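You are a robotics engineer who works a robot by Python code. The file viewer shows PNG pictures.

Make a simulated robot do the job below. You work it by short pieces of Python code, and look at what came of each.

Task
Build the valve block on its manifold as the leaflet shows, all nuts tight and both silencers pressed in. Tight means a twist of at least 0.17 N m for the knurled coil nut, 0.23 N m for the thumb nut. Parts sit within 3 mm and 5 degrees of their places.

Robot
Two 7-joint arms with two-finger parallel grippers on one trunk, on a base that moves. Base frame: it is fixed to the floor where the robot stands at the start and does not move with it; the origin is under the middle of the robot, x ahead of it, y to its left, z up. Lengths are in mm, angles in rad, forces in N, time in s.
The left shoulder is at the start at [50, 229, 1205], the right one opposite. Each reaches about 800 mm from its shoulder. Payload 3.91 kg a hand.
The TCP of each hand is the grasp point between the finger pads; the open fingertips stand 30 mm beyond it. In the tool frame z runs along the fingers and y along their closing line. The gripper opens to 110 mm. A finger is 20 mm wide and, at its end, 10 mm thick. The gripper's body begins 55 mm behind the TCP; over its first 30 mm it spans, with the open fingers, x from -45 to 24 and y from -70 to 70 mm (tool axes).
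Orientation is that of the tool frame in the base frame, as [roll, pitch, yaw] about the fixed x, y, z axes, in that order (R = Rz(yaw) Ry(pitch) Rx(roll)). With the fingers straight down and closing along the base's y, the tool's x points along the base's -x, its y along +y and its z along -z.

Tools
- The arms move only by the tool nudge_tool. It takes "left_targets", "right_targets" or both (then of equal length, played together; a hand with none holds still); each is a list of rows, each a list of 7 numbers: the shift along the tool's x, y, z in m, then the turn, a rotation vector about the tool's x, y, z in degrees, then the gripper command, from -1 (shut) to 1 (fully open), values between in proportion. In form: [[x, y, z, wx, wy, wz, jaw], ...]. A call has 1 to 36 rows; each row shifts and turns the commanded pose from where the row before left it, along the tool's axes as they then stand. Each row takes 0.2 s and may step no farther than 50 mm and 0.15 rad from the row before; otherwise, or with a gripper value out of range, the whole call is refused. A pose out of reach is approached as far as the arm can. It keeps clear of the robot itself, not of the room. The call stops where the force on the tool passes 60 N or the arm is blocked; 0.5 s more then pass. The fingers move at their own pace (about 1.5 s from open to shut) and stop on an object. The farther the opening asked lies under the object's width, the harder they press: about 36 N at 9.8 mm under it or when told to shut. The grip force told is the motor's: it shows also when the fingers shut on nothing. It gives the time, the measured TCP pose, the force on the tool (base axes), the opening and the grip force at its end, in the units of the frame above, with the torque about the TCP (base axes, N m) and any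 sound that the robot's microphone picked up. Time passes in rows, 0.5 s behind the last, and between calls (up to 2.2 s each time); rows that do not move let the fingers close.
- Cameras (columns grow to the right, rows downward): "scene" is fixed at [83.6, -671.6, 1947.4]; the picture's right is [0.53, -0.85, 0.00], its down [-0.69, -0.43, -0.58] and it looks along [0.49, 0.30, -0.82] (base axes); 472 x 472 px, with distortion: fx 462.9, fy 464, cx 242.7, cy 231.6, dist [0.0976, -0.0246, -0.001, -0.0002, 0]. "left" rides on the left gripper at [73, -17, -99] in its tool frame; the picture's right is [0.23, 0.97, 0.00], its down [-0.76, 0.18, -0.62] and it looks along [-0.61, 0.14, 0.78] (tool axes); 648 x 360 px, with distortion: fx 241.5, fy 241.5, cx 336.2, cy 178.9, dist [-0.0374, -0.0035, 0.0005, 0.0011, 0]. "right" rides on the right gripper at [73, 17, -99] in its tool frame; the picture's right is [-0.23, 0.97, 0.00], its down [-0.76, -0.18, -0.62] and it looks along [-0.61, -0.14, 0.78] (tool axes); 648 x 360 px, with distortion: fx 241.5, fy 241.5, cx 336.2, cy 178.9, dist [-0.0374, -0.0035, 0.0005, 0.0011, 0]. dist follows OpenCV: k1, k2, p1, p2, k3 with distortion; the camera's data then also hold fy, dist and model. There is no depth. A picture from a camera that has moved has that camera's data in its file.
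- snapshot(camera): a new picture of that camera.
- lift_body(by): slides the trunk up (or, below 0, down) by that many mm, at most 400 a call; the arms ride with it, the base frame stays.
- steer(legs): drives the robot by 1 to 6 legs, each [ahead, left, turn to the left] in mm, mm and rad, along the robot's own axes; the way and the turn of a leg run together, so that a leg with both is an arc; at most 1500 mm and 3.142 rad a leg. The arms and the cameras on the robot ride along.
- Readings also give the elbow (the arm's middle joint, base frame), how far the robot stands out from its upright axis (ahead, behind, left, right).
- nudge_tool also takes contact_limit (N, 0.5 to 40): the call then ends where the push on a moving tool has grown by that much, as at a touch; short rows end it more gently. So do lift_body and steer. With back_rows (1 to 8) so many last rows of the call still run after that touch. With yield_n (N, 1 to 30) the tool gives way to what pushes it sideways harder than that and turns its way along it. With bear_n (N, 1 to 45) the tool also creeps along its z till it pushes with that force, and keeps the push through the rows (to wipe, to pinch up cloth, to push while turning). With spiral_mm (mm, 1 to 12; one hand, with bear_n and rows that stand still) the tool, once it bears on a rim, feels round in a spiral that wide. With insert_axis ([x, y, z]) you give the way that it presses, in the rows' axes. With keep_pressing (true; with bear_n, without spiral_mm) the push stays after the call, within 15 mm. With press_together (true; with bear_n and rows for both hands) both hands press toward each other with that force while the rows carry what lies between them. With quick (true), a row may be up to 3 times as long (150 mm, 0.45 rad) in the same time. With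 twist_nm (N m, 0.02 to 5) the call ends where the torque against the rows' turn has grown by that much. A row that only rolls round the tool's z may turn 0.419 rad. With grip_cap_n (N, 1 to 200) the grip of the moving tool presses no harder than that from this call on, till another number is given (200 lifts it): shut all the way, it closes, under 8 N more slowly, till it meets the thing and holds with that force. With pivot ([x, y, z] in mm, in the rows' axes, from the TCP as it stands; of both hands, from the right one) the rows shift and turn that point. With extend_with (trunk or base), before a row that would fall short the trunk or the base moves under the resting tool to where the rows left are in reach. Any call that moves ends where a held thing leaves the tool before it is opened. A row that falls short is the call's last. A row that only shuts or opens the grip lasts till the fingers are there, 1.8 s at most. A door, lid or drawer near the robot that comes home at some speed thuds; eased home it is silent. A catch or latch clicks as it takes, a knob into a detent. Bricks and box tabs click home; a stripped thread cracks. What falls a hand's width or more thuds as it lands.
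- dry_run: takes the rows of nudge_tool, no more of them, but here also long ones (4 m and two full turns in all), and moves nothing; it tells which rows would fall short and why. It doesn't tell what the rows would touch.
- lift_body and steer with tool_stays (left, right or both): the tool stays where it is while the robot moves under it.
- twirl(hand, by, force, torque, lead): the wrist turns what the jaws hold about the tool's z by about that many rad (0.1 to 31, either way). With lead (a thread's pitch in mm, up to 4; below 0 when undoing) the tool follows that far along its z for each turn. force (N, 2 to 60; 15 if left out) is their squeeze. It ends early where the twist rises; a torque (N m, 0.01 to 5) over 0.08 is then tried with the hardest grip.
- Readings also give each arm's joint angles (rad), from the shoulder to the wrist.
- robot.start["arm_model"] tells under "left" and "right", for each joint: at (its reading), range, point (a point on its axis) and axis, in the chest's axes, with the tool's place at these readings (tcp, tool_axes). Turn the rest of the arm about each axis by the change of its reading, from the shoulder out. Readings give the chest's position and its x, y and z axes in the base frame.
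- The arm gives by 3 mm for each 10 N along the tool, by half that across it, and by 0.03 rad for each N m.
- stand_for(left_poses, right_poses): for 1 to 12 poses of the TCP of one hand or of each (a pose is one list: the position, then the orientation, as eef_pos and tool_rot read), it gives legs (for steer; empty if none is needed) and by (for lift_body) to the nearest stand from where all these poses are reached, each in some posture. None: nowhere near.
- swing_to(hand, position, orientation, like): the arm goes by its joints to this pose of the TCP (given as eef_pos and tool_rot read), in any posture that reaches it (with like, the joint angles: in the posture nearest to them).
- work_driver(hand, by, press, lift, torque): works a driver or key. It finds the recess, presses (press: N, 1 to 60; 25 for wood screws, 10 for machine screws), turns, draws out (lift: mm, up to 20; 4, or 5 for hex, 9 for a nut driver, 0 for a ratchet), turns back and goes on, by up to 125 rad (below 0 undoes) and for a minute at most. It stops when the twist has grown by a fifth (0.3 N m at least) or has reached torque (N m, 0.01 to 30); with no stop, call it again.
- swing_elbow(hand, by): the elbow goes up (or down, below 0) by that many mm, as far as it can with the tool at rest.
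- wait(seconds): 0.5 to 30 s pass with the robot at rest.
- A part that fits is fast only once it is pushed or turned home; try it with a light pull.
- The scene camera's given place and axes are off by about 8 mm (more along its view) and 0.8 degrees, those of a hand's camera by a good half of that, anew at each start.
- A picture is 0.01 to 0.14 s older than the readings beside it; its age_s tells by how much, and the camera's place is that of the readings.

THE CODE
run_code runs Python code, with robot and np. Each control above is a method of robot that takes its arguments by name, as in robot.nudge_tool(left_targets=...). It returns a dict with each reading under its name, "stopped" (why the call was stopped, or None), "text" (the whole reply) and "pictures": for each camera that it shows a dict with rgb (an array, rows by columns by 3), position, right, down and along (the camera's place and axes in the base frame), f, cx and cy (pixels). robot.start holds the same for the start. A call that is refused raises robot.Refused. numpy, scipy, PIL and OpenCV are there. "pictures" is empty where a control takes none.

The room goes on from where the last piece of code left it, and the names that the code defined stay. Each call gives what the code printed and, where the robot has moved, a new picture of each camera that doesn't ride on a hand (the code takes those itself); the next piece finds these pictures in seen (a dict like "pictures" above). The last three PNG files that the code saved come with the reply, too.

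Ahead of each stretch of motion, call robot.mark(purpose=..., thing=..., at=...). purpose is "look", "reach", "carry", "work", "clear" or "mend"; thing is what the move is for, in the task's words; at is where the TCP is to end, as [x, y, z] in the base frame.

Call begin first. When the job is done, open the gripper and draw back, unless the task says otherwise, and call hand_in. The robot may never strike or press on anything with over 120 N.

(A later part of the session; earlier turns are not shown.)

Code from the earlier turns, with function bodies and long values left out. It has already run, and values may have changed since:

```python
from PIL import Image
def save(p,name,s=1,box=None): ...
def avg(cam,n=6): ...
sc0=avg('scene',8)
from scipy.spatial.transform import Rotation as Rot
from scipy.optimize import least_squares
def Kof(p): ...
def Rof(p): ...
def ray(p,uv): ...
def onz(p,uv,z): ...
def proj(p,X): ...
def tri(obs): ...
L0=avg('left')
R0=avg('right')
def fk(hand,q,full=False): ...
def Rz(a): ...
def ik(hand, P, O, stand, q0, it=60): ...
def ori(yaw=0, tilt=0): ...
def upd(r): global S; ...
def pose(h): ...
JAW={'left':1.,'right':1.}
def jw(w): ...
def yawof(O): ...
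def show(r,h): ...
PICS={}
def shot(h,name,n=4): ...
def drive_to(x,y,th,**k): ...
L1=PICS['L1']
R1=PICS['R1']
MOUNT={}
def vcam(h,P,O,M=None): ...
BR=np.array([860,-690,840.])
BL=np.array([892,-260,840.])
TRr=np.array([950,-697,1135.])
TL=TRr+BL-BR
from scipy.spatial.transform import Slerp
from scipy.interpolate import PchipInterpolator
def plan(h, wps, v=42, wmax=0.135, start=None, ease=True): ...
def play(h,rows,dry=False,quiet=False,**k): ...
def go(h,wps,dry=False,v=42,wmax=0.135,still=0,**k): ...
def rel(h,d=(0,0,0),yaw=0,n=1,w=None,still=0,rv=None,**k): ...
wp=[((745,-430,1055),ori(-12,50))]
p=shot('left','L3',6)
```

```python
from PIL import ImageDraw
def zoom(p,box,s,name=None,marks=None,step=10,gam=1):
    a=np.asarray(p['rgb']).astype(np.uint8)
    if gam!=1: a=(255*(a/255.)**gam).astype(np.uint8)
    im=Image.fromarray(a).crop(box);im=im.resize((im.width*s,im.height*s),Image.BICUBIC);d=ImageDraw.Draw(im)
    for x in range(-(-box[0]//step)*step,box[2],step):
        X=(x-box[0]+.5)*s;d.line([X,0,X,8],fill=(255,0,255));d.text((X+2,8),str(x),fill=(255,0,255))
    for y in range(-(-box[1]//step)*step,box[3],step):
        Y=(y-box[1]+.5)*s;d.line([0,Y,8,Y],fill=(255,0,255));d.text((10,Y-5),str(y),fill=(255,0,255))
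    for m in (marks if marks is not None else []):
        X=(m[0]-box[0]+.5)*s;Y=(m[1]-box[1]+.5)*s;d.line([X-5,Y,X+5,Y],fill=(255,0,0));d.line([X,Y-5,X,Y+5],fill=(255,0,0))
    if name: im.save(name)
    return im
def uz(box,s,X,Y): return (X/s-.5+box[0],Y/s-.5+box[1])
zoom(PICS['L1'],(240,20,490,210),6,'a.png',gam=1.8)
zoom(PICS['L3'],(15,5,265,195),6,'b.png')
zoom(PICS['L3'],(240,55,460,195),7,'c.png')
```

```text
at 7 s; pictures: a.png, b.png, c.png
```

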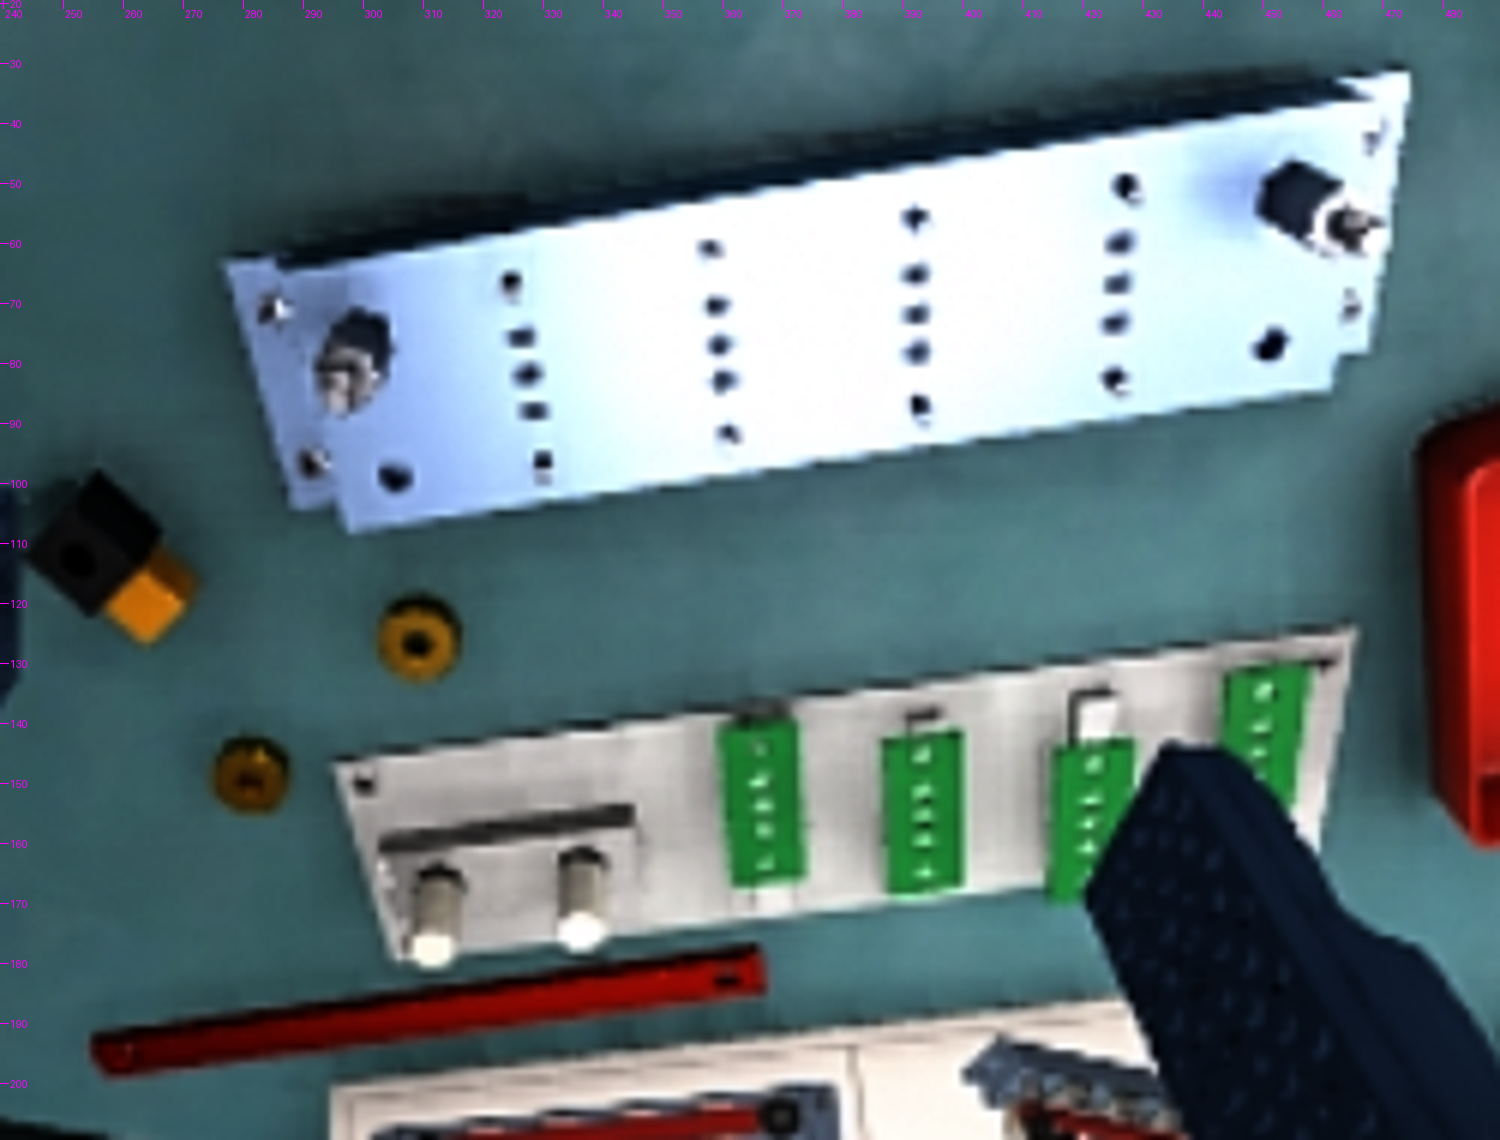

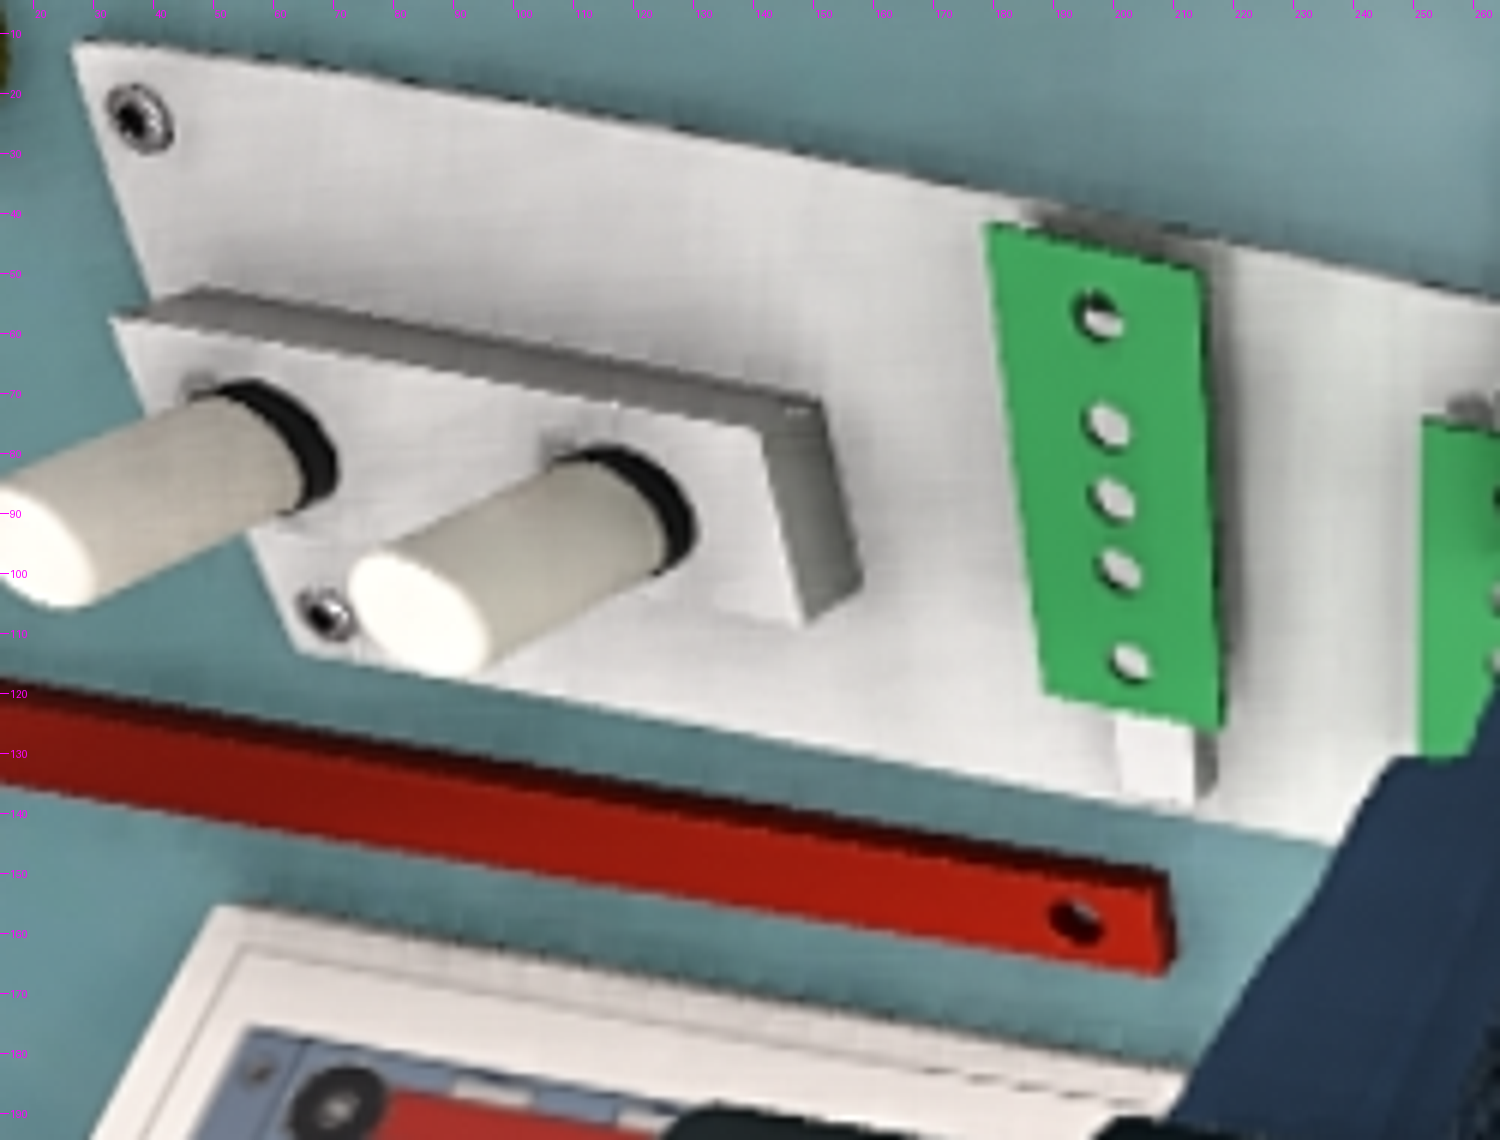

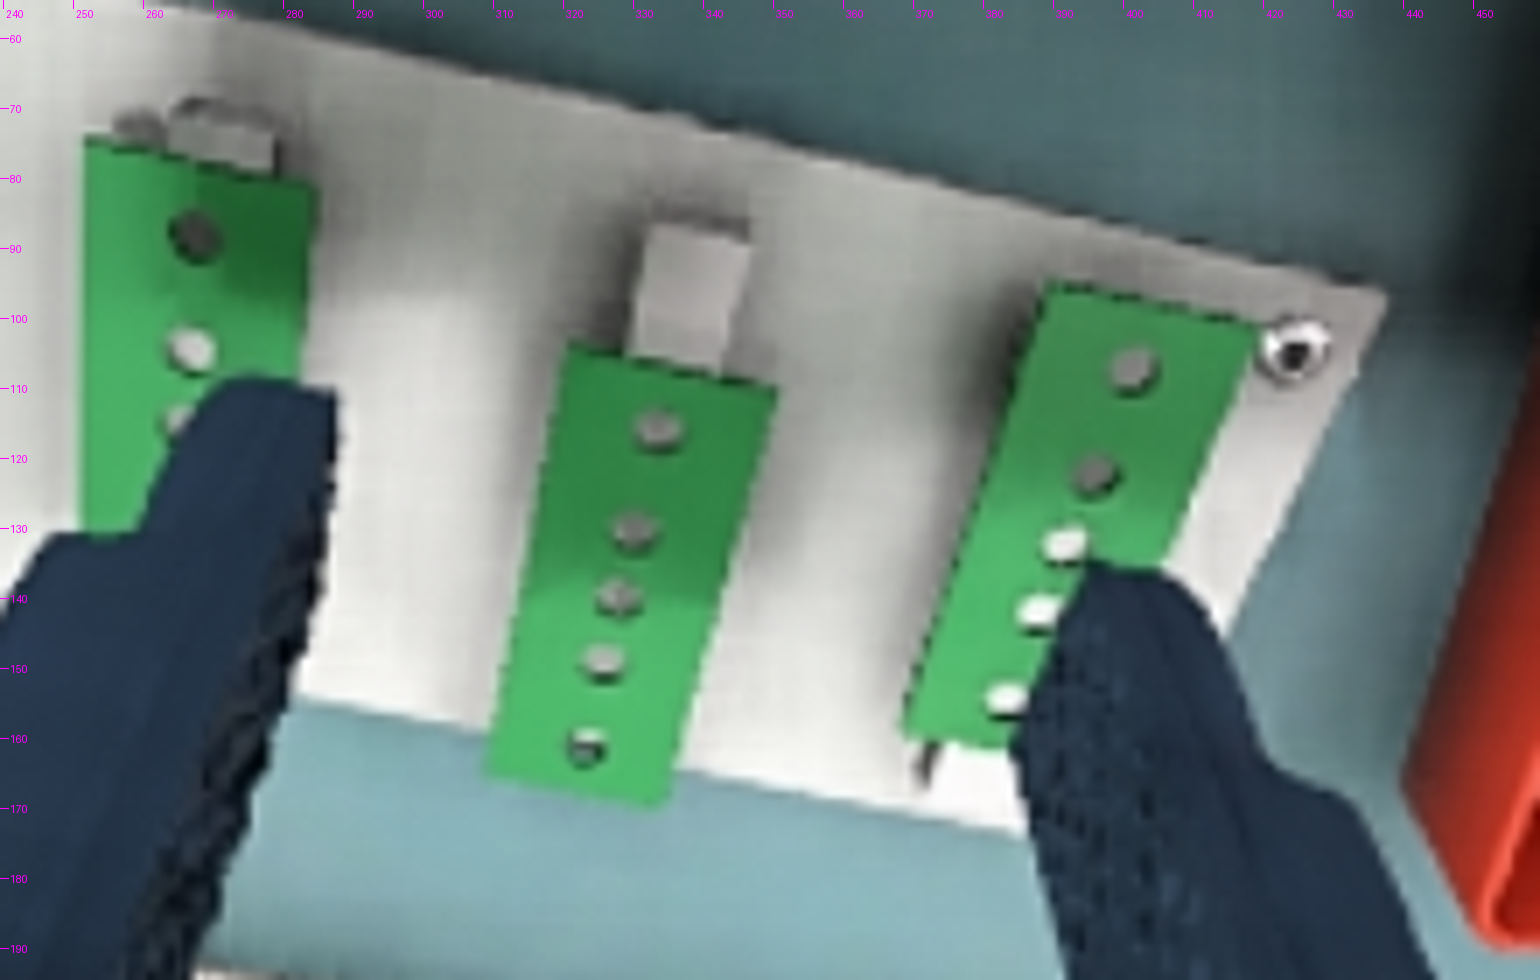

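```python
OBS={}
def ob(pic,box,s,**pts):
    for k,v in pts.items(): OBS[(pic,k)]=uz(box,s,*v)
PICS['S0']=sc0; sc0['hand']='scene'
ob('L1',(240,20),6,holeR=(395,478),holeL=(1270,346),p4a=(521,336),p4b=(527,374),p4c=(533,411),p3a=(716,305),p3b=(720,345),p3c=(724,381),p2a=(915,274),p2b=(916,314),p2c=(917,352),p1a=(1120,243),p1b=(1117,284),p1c=(1115,323),
   mBR=(348,533),mBL=(1331,389),fFR=(222,263),fFL=(1411,72),nut2=(417,645),nut3=(250,779),rFR=(332,764),rFL=(1357,627),s2=(431,948),s1=(580,931),barL=(727,977),barR=(126,1052),
   g4a=(717,727),g4b=(798,719),g4c=(806,880),g4d=(731,888),g3a=(881,738),g3b=(964,730),g2a=(1052,746),g2b=(1135,738),g1a=(1226,671),g1b=(1311,662),leafBR=(329,1087),c3=(77,558),ltnL=(778,1117))
ob('L3',(15,5),6,rFR=(72,42),s1=(418,613),barL=(1076,921),g4a=(984,223),g4b=(1198,268),g4c=(1224,731),g4d=(1043,692),leafBR=(216,906),ltnR=(337,1108),rBR=(297,650))
ob('L3',(240,55),7,g3a=(82,137),g3b=(319,186),g2a=(566,342),g2b=(778,387),g1a=(1045,284),rFL=(1388,293))
zoom(PICS['L0'],(0,70,200,260),6,'a.png')
zoom(PICS['L2'],(110,0,480,190),4,'b.png',gam=1.5)
zoom(PICS['R1'],(420,20,648,240),6,'c.png')
```

```text
at 7 s; pictures: a.png, b.png, c.png
```

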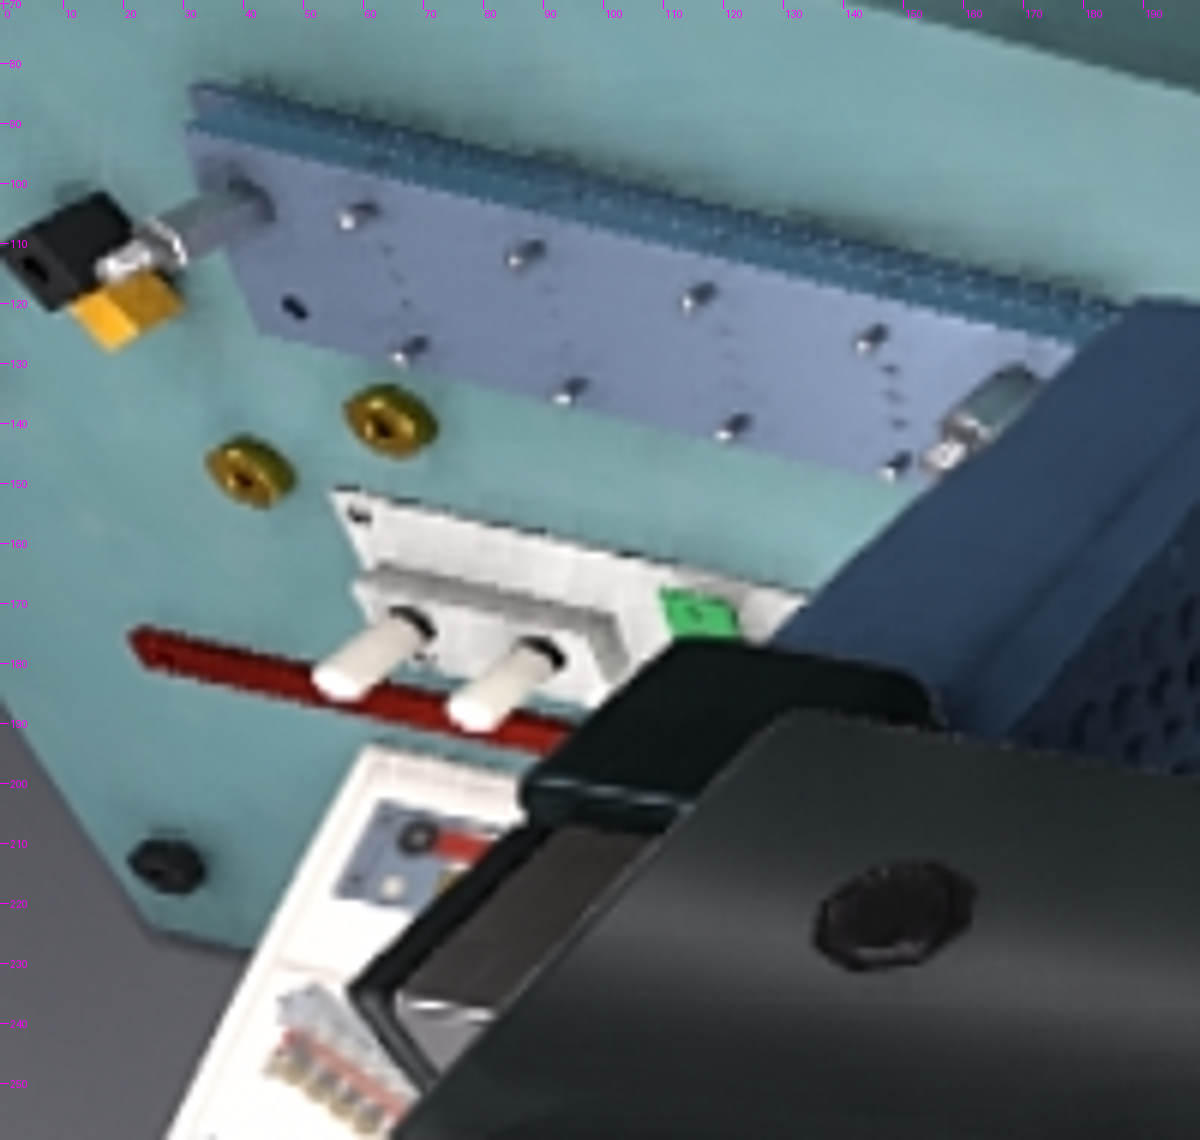

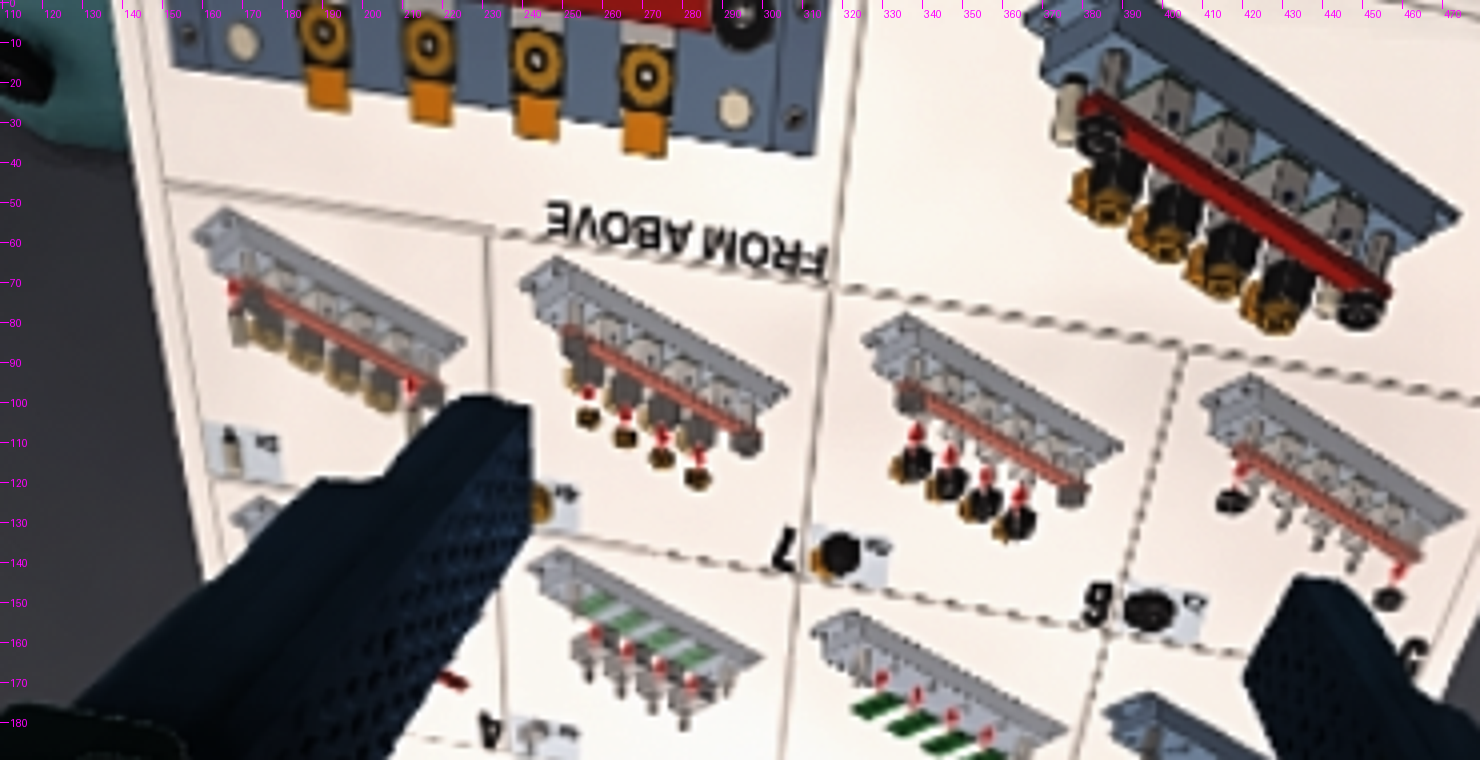

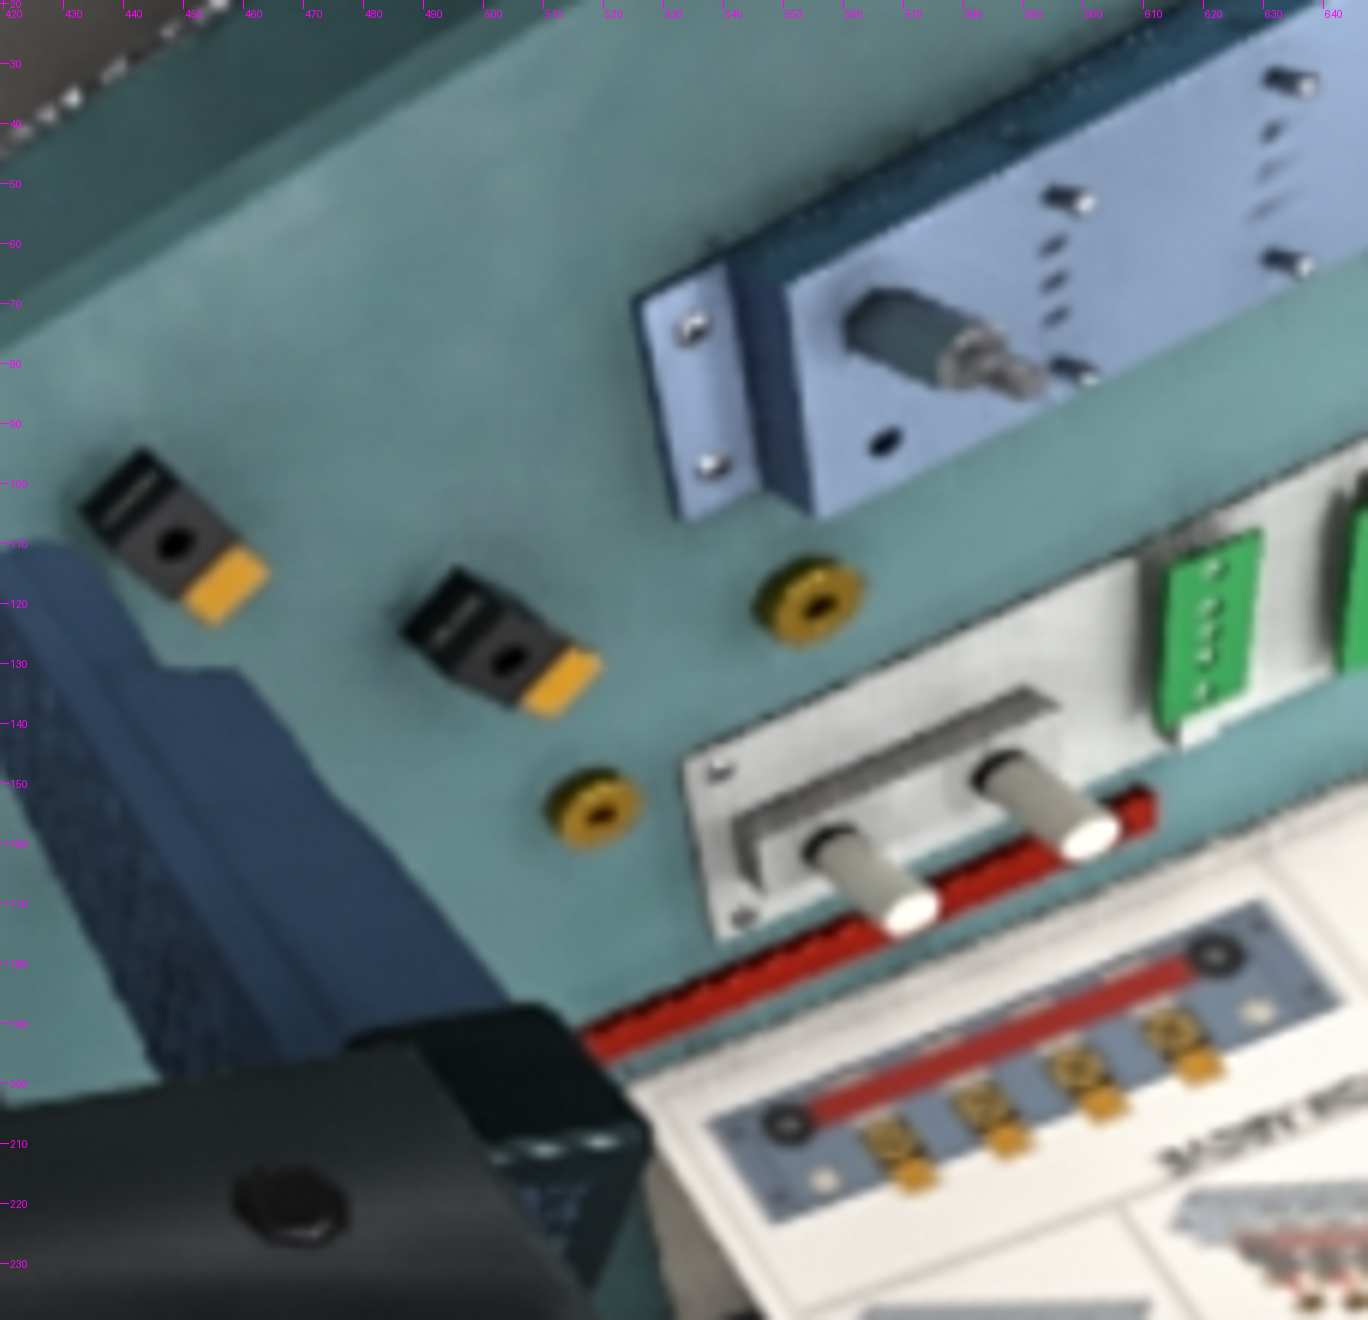

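```python
zoom(PICS['R0'],(240,125,620,255),4,'d.png')
zoom(PICS['S0'],(210,210,430,360),7,'e.png')
zoom(PICS['L1'],(470,0,648,220),5,'f.png')
```

```text
at 7 s; pictures: d.png, e.png, f.png
```

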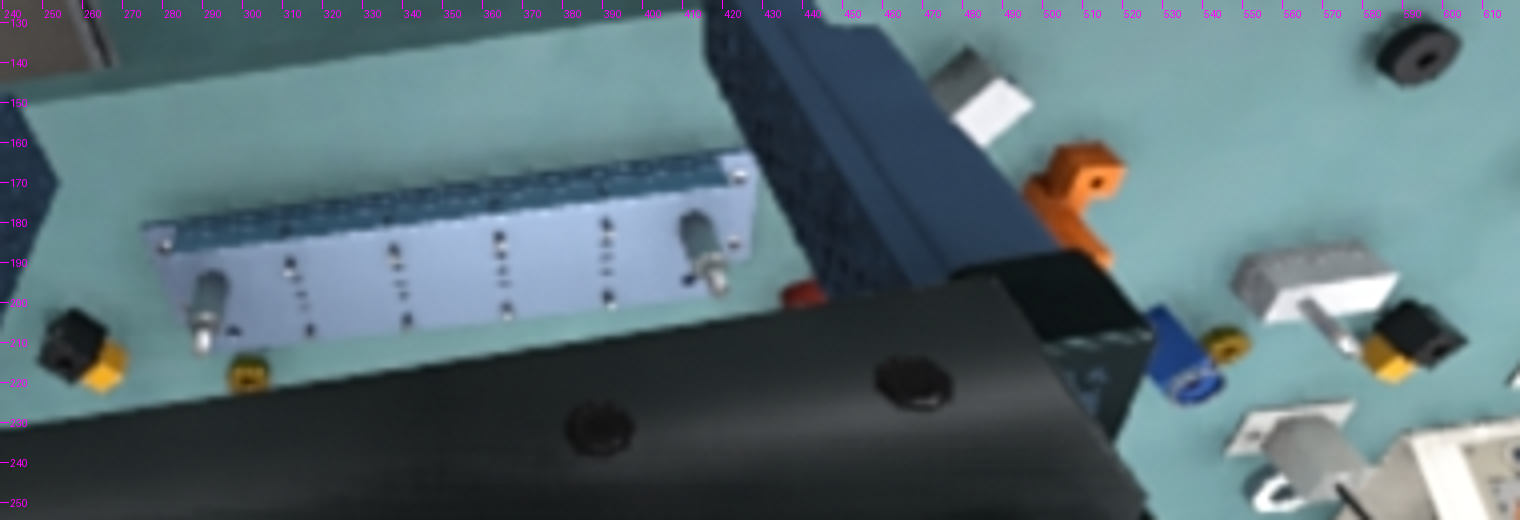

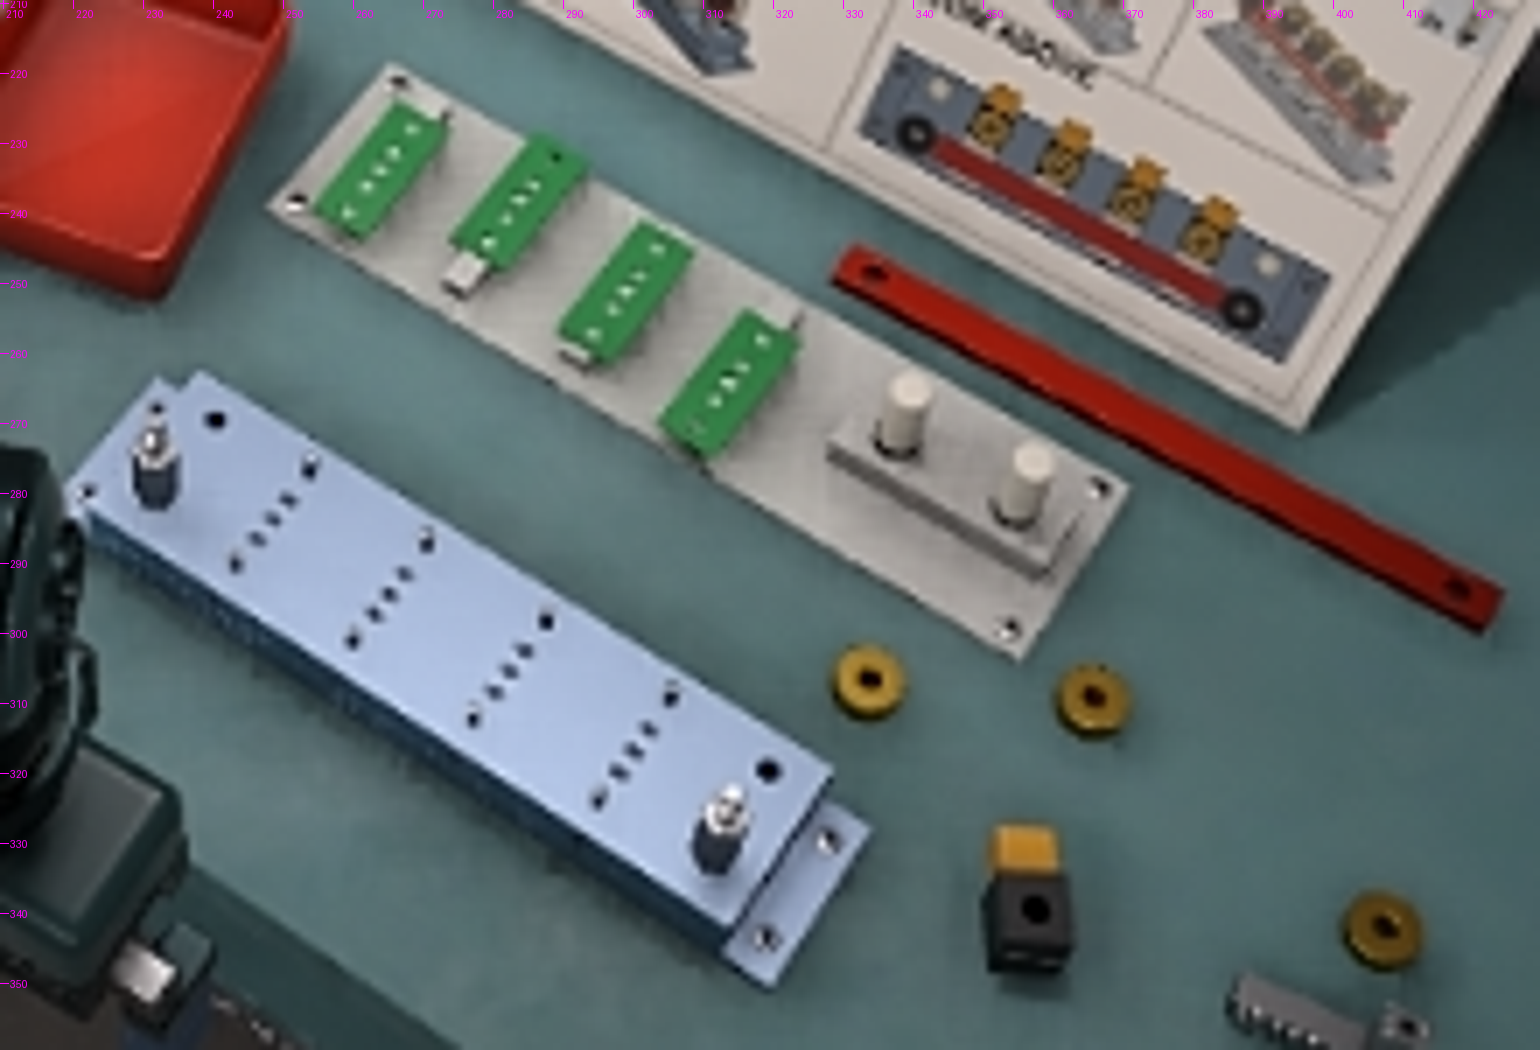

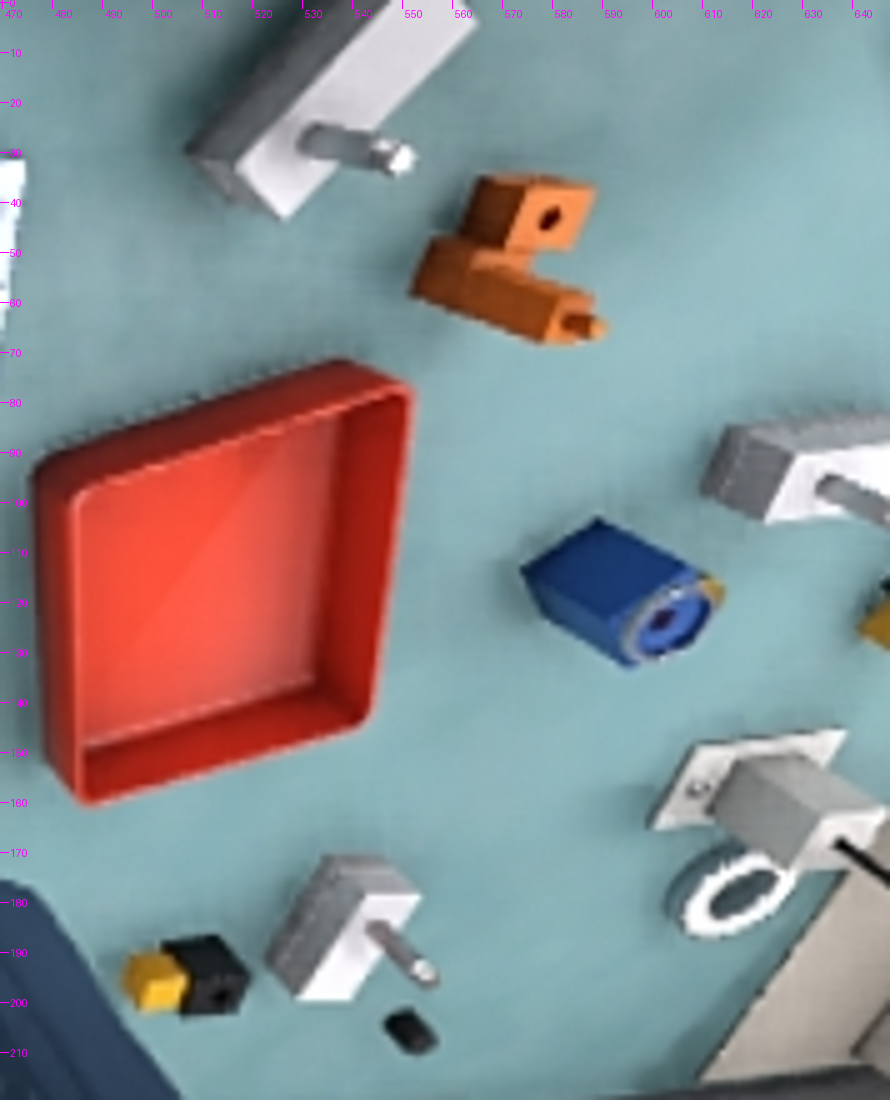

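```python
ob('L0',(0,70),6,holeR=(294,307),nut2=(380,428),nut3=(243,481),rFR=(328,491),s2=(336,682),s1=(470,713),barR=(158,655),g4a=(659,590),g4b=(731,600),leafBR=(366,744),ltnR=(418,837),lsR=(393,886),c3=(35,267),mBR=(259,332),tn2=(162,872),p1a=(890,370),p1c=(897,423))
ob('L2',(110,0),4,lsR=(244,41),lsL=(735,109),lc4=(324,33),lc3=(429,46),lc2=(537,61),lc1=(646,76),lX1=(830,286),lX2=(489,234),lpBL=(814,156),lpBR=(172,67))
ob('R1',(420,20),6,holeR=(884,442),p4a=(1053,245),p4b=(1055,281),p4c=(1056,317),mBR=(818,520),nut2=(819,606),nut3=(600,815),rFR=(684,762),rBR=(718,944),s2=(911,913),s1=(1090,838),g4b=(1264,528),g4c=(1247,692),c3=(509,660),c4=(175,542),ltnR=(789,1125),ltnL=(1217,956),lsR=(825,1181),lsL=(1259,1013),lc4=(888,1140),lc3=(981,1104),lc2=(1077,1068),lc1=(1173,1032),lX2=(1122,1207),lpBL=(1343,1002),lpBR=(774,1225),fFR=(640,300))
ob('R0',(240,125),4,holeR=(234,331),holeL=(688,280),p4b=(302,295),p3b=(402,283),p2b=(503,270),p1b=(606,257),nut2=(248,378),c3=(66,357),tn1=(1424,59),or1=(1096,183),blue=(1193,385),c1=(1437,348),nut1=(1230,347))
ob('S0',(210,210),7,holeR=(768,770),holeL=(215,420),p4a=(620,772),p4b=(635,750),p4c=(650,729),p3a=(495,692),p3b=(510,671),p3c=(526,651),p2a=(374,614),p2b=(390,594),p2c=(405,574),p1a=(258,539),p1b=(274,519),p1c=(289,500),
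  mBR=(834,771),mBL=(199,370),nut2=(870,679),nut3=(1094,695),nut4=(1385,927),rFR=(1019,660),rFL=(264,206),rBR=(1131,488),s2=(1035,460),s1=(911,385),barL=(875,273),barR=(1457,589),c3=(1036,908),ltnR=(1241,311),ltnL=(915,135),lsR=(1269,263),lsL=(940,89),lpBL=(897,45),lpBR=(1333,274),leafBR=(1301,431),
  g4a=(708,458),g4b=(658,427),g4c=(748,309),g4d=(799,338),g3a=(608,364),g3b=(556,331),g2b=(449,240),g1a=(359,239),g1b=(313,209))
ob('L1',(470,0),5,or1=(550,217),blue=(662,619),c2=(221,995))
ob('S0',(0,0),5,tn1=(639,1140),or1=(885,1205),blue=(929,954),c1=(748,834),nut1=(892,936),c2=(1252,856))
ob('S0',(200,180),5,tn2=(1336,423),c4=(837,1037))
zoom(PICS['L2'],(200,85,470,200),6,'a.png',gam=.6)
zoom(PICS['R1'],(205,100,460,190),6,'b.png',gam=.6)
zoom(PICS['L0'],(290,130,430,240),6,'c.png')
```

```text
at 7 s; pictures: a.png, b.png, c.png
```

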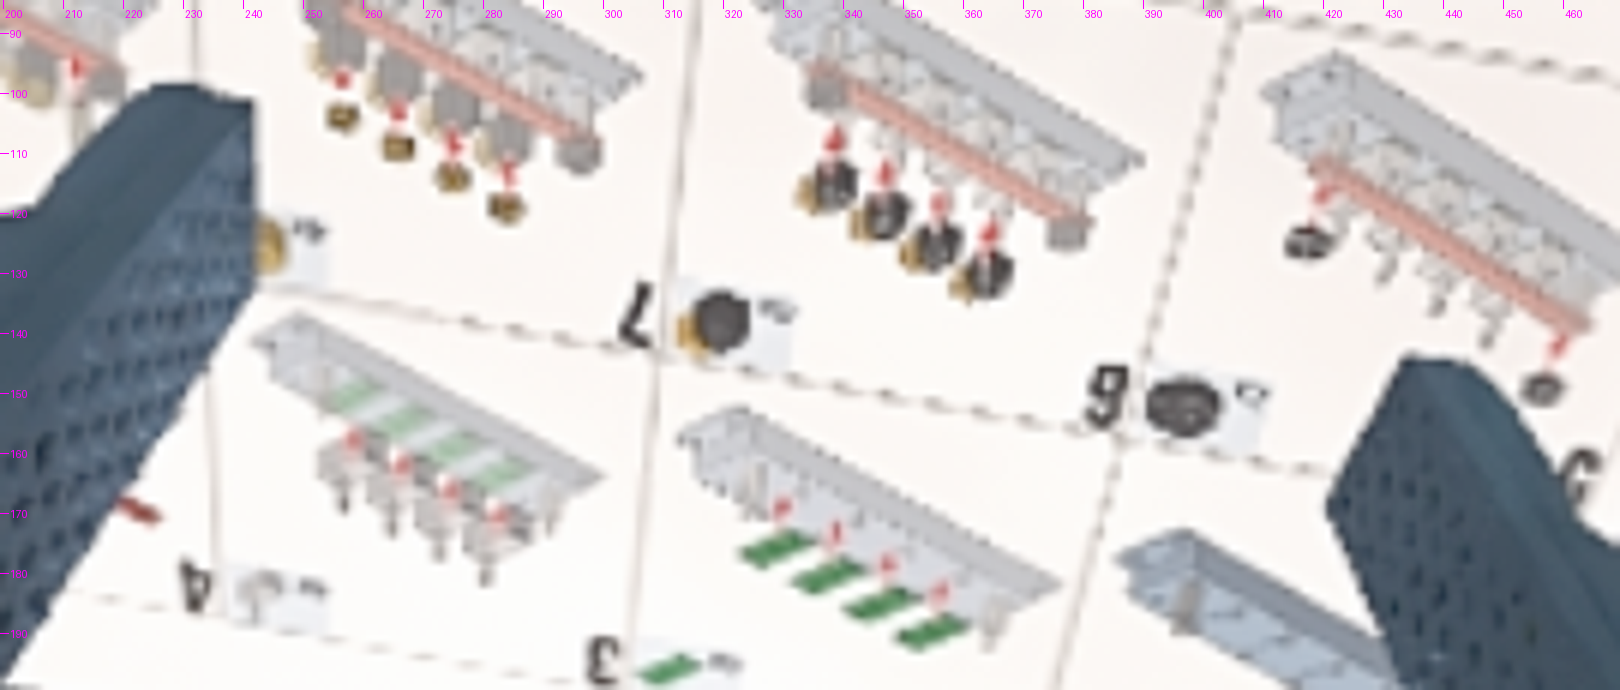

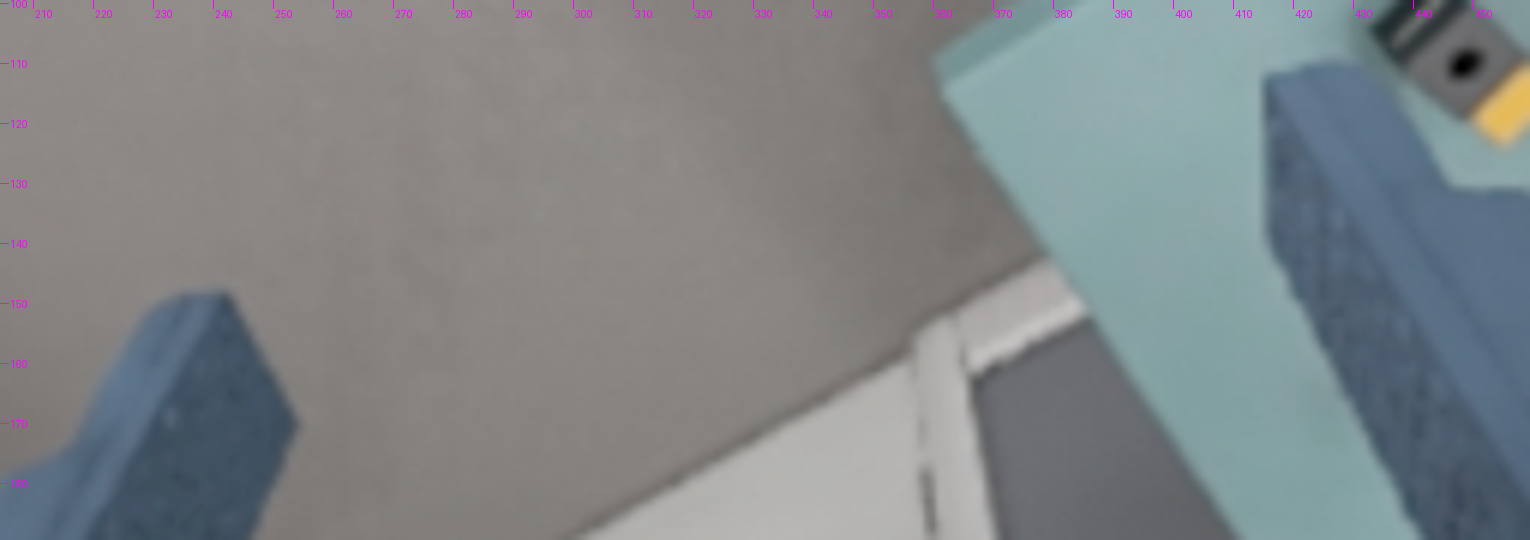

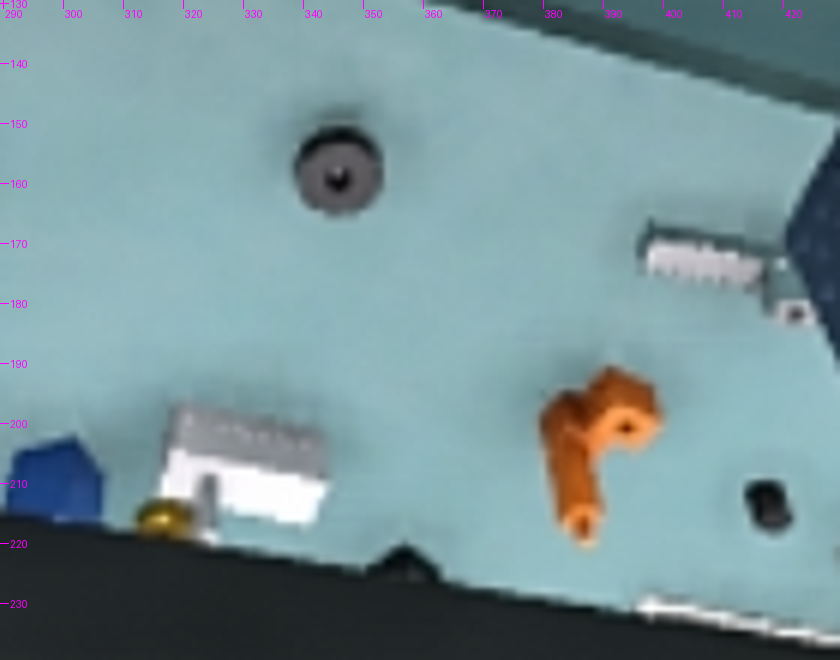

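```python
ob('L0',(290,130),6,tn1=(338,177),or2=(626,427))
ob('S0',(0,0),5,or2=(548,938))
# finger corners: (hand, width, sign y, sign x, uv)
FO=[('left',110.1,-1,1,uz((200,85),6,255,101)),('left',110.1,-1,-1,uz((200,85),6,257,291)),('left',110.1,1,1,uz((200,85),6,1402,354)),('left',110.1,1,-1,uz((200,85),6,1324,508)),
    ('left',60.3,-1,1,uz((240,55),7,338,394)),('left',60.3,1,1,uz((240,55),7,1088,557)),('left',60.3,1,-1,uz((240,55),7,1010,745)),
    ('right',109.9,-1,1,uz((205,100),6,230,289)),('right',109.9,-1,-1,uz((205,100),6,301,425)),('right',109.9,1,1,uz((205,100),6,1262,74)),('right',109.9,1,-1,uz((205,100),6,1265,241))]
NOM={}
for h in ('left','right'):
    NOM[h]=(np.array([73.,-17 if h=='left' else 17,-99]),Rot.from_matrix([q['O'].T@Rof(q) for q in PICS.values() if q['hand']==h]).mean().as_matrix())
def toolpose(p):
    # mean of the TCP reading and the pose implied by the camera's data
    t,Rm=NOM[p['hand']];O2=Rof(p)@Rm.T;O=Rot.from_matrix([O2,p['O']]).mean().as_matrix()
    return (p['P']+np.array(p['position'])-O@t)/2,O
def pj(Xc,p):
    x=Xc[...,0]/Xc[...,2];y=Xc[...,1]/Xc[...,2];k1,k2,p1,p2,k3=p['dist'];r2=x*x+y*y;g=1+k1*r2+k2*r2*r2
    return np.stack([p['f']*(x*g+2*p1*x*y+p2*(r2+2*x*x))+p['cx'],p['fy']*(y*g+p1*(r2+2*y*y)+2*p2*x*y)+p['cy']],-1)
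CAL={h:NOM[h] for h in NOM};PT={};KNOWN={}
def mkcam(p,pos,Rc):
    q=dict(p);q.update(position=pos,right=Rc[:,0],down=Rc[:,1],along=Rc[:,2]);return q
def cam(p):
    if isinstance(p,str): p=PICS[p]
    if p['hand']=='scene': return mkcam(p,*CAL['scene'])
    P,O=p.get('adj') or toolpose(p);t,Rm=CAL[p['hand']];return mkcam(p,P+O@t,O@Rm)
CAL['scene']=(np.array(sc0['position']),Rof(sc0))
def BA(verbose=True,extra=None):
    global FING
    names=sorted({k for (_,k) in OBS});names=[k for k in names if sum((kk==k) for (_,kk) in OBS)>=2]
    pics=sorted({p for (p,k) in OBS if k in names});hp=[p for p in pics if PICS[p]['hand']!='scene']
    X0=np.array([tri([(cam(p),uv) for (p,kk),uv in OBS.items() if kk==k])[0] for k in names])
    TP={p:toolpose(PICS[p]) for p in hp}
    byp={p:([names.index(k) for (pp,k) in OBS if pp==p and k in names],np.array([uv for (pp,k),uv in OBS.items() if pp==p and k in names])) for p in pics}
    def un(x):
        M={h:(NOM[h][0]+x[6*i:6*i+3],Rot.from_rotvec(x[6*i+3:6*i+6]/1000).as_matrix()@NOM[h][1]) for i,h in enumerate(('left','right'))}
        M['scene']=(sc0['position']+x[12:15],Rot.from_rotvec(x[15:18]/1000).as_matrix()@Rof(sc0))
        A={p:(TP[p][0]+x[21+6*i:24+6*i],Rot.from_rotvec(x[24+6*i:27+6*i]/1000).as_matrix()@TP[p][1]) for i,p in enumerate(hp)}
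        return M,A,x[21+6*len(hp):].reshape(-1,3)
    def res(x,det=False):
        M,A,X=un(x);out=[];D={}
        for p in pics:
            h=PICS[p]['hand']
            pos,Rc=M['scene'] if h=='scene' else (A[p][0]+A[p][1]@M[h][0],A[p][1]@M[h][1])
            e=pj((X[byp[p][0]]-pos)@Rc,PICS[p])-byp[p][1];out.append(e.ravel()/.35);D[p]=e
        fe=[]
        for h,w,sy,sx,uv in FO:
            Xf=np.array([sx*(10+x[18]),sy*(w/2+x[19]),30+x[20]]);fe.append(pj((Xf-M[h][0])@M[h][1],PICS['L1'])-uv)
        out.append(np.ravel(fe)/.4);D['f']=np.array(fe)
        out.append(x[:21]/np.array([3,3,3,6,6,6]*2+[8,8,12,12,12,12]+[1,.5,.5]))
        out.append(x[21:21+6*len(hp)]/np.tile([.45,.45,.45,1,1,1],len(hp)))
        if extra: out.append(np.array(extra(dict(zip(names,X)))))
        return D if det else np.concatenate(out)
    s=least_squares(res,np.r_[np.zeros(21+6*len(hp)),X0.ravel()],loss='soft_l1',f_scale=2)
    M,A,X=un(s.x);CAL.update(M)
    for p in hp: PICS[p]['adj']=A[p]
    PT.update(dict(zip(names,X)));D=res(s.x,True);FING=s.x[18:21]
    sd=np.sqrt(np.diag(np.linalg.inv(s.jac.T@s.jac)))
    if verbose:
        print('left',s.x[:6],sd[:6]);print('right',s.x[6:12],sd[6:12]);print('scene',s.x[12:18],'finger',s.x[18:21])
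        for i,p in enumerate(hp): print(p,s.x[21+6*i:27+6*i])
        for p in pics:
            e=np.linalg.norm(D[p],axis=1);print(p,'rms %.2f'%np.sqrt((e**2).mean()),[(names[i],round(v,1)) for i,v in zip(byp[p][0],e) if v>1])
        print('f',D['f'].round(1).tolist())
BA()
for k,v in PT.items(): print(k,v.round(1),end='; ')
```

```text
left [-4.81  0.19  2.49  5.7  -3.66 -1.21] [0.4  0.25 0.69 1.41 1.81 1.07]
right [  5.4    6.49  -8.07   2.63 -11.19  -7.37] [0.42 0.34 0.75 1.48 1.8  1.24]
scene [ -1.61   1.12  -1.52 -12.69   9.78   5.75] finger [-0.27  1.14 -0.19]
L0 [ 0.25  0.24  0.05  0.71 -0.54  0.62]
L1 [-0.17  0.04 -0.56 -0.31  0.33 -0.1 ]
L2 [-0.26 -0.14 -0.14 -0.18  0.28 -0.17]
L3 [ 0.23 -0.09  0.42 -0.19  0.01 -0.2 ]
R0 [-0.14  0.01  0.33 -0.01 -0.4   0.25]
R1 [ 0.1  -0.05 -0.13 -0.32  0.32  0.37]
L0 rms 0.26 []
L1 rms 0.22 []
L2 rms 0.15 []
L3 rms 0.12 []
R0 rms 0.38 []
R1 rms 0.23 []
S0 rms 0.32 []
f [[0.1, -0.1], [-0.1, -0.3], [0.6, -0.1], [-0.5, -0.5], [0.2, 0.2], [0.1, 0.5], [-0.3, 0.3], [-0.3, -0.4], [0.2, -0.3], [-0.0, 0.3], [0.1, 0.2]]
barL [ 804.7 -524.1  856.7]; barR [ 791.8 -764.1  858.8]; blue [726.1 -75.1 897.1]; c1 [757.   86.3 876.5]; c2 [ 900.1 -188.3  886.9]; c3 [ 586.9 -684.7  878.9]; c4 [ 495.5 -746.7  879.2]; fFR [ 522.9 -620.1  854.5]; g1a [ 708.5 -345.6  859.4]; g1b [ 696.2 -328.8  883.5]; g2a [ 725.3 -401.3  859.2]; g2b [ 725.1 -375.1  862.9]; g3a [ 708.2 -457.6  864. ]; g3b [ 709.7 -431.2  864. ]; g4a [ 692.  -509.7  865.6]; g4b [ 693.9 -484.3  864.7]; g4c [ 758.7 -489.4  864.7]; g4d [ 755.4 -514.7  866.6]; holeL [ 597.2 -346.8  881.8]; holeR [ 583.6 -585.8  879.2]; lX2 [ 881.9 -583.7  937.8]; lc1 [ 863.1 -538.4  898.2]; lc2 [ 861.6 -568.5  898. ]; lc3 [ 860.  -599.1  897.7]; lc4 [ 858.4 -629.5  897.7]; leafBR [ 829.1 -691.8  854.9];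 lpBL [ 873.1 -492.1  908.3]; lpBR [ 860.4 -675.7  909.9]; lsL [ 867.2 -514.1  901.9]; lsR [ 858.6 -653.6  901.9]; ltnL [ 854.8 -513.6  884.1]; ltnR [ 847.1 -652.7  883.5]; mBL [ 613.3 -328.7  879.6]; mBR [ 596.4 -604.3  879. ]; nut1 [750.5 -23.7 857.4]; nut2 [ 644.  -599.   859.7]; nut3 [ 681.9 -670.   859.2]; or1 [ 583.9 -147.3  874.3]; or2 [632.2 138.2 870.1]; p1a [ 563.8 -385.6  879.7]; p1b [ 573.6 -386.6  880.3]; p1c [ 583.4 -387.3  880.8]; p2a [ 560.8 -437.7  879. ]; p2b [ 570.4 -438.5  880.7]; p2c [ 581.2 -438.7  877.9]; p3a [ 557.7 -489.7  878.6]; p3b [ 567.3 -490.3  881.2]; p3c [ 578.4 -490.8  876.5]; p4a [ 554.2 -541.8  879.3]; p4b [ 564.3 -542.5  879.8]; p4c [ 574.2 -543.3  879.6]; rBR [ 772.8 -647.2  853.9]; rFL [ 703.9 -302.7  854.6]; rFR [ 683.8 -641.4  853.7]; s1 [ 733.1 -565.   906.3]; s2 [ 730.2 -614.8  906.2]; tn1 [548.6  -0.2 865.5]; tn2 [ 942.3 -840.3  864.3];
at 7 s; pictures: none, as the robot has not moved
```

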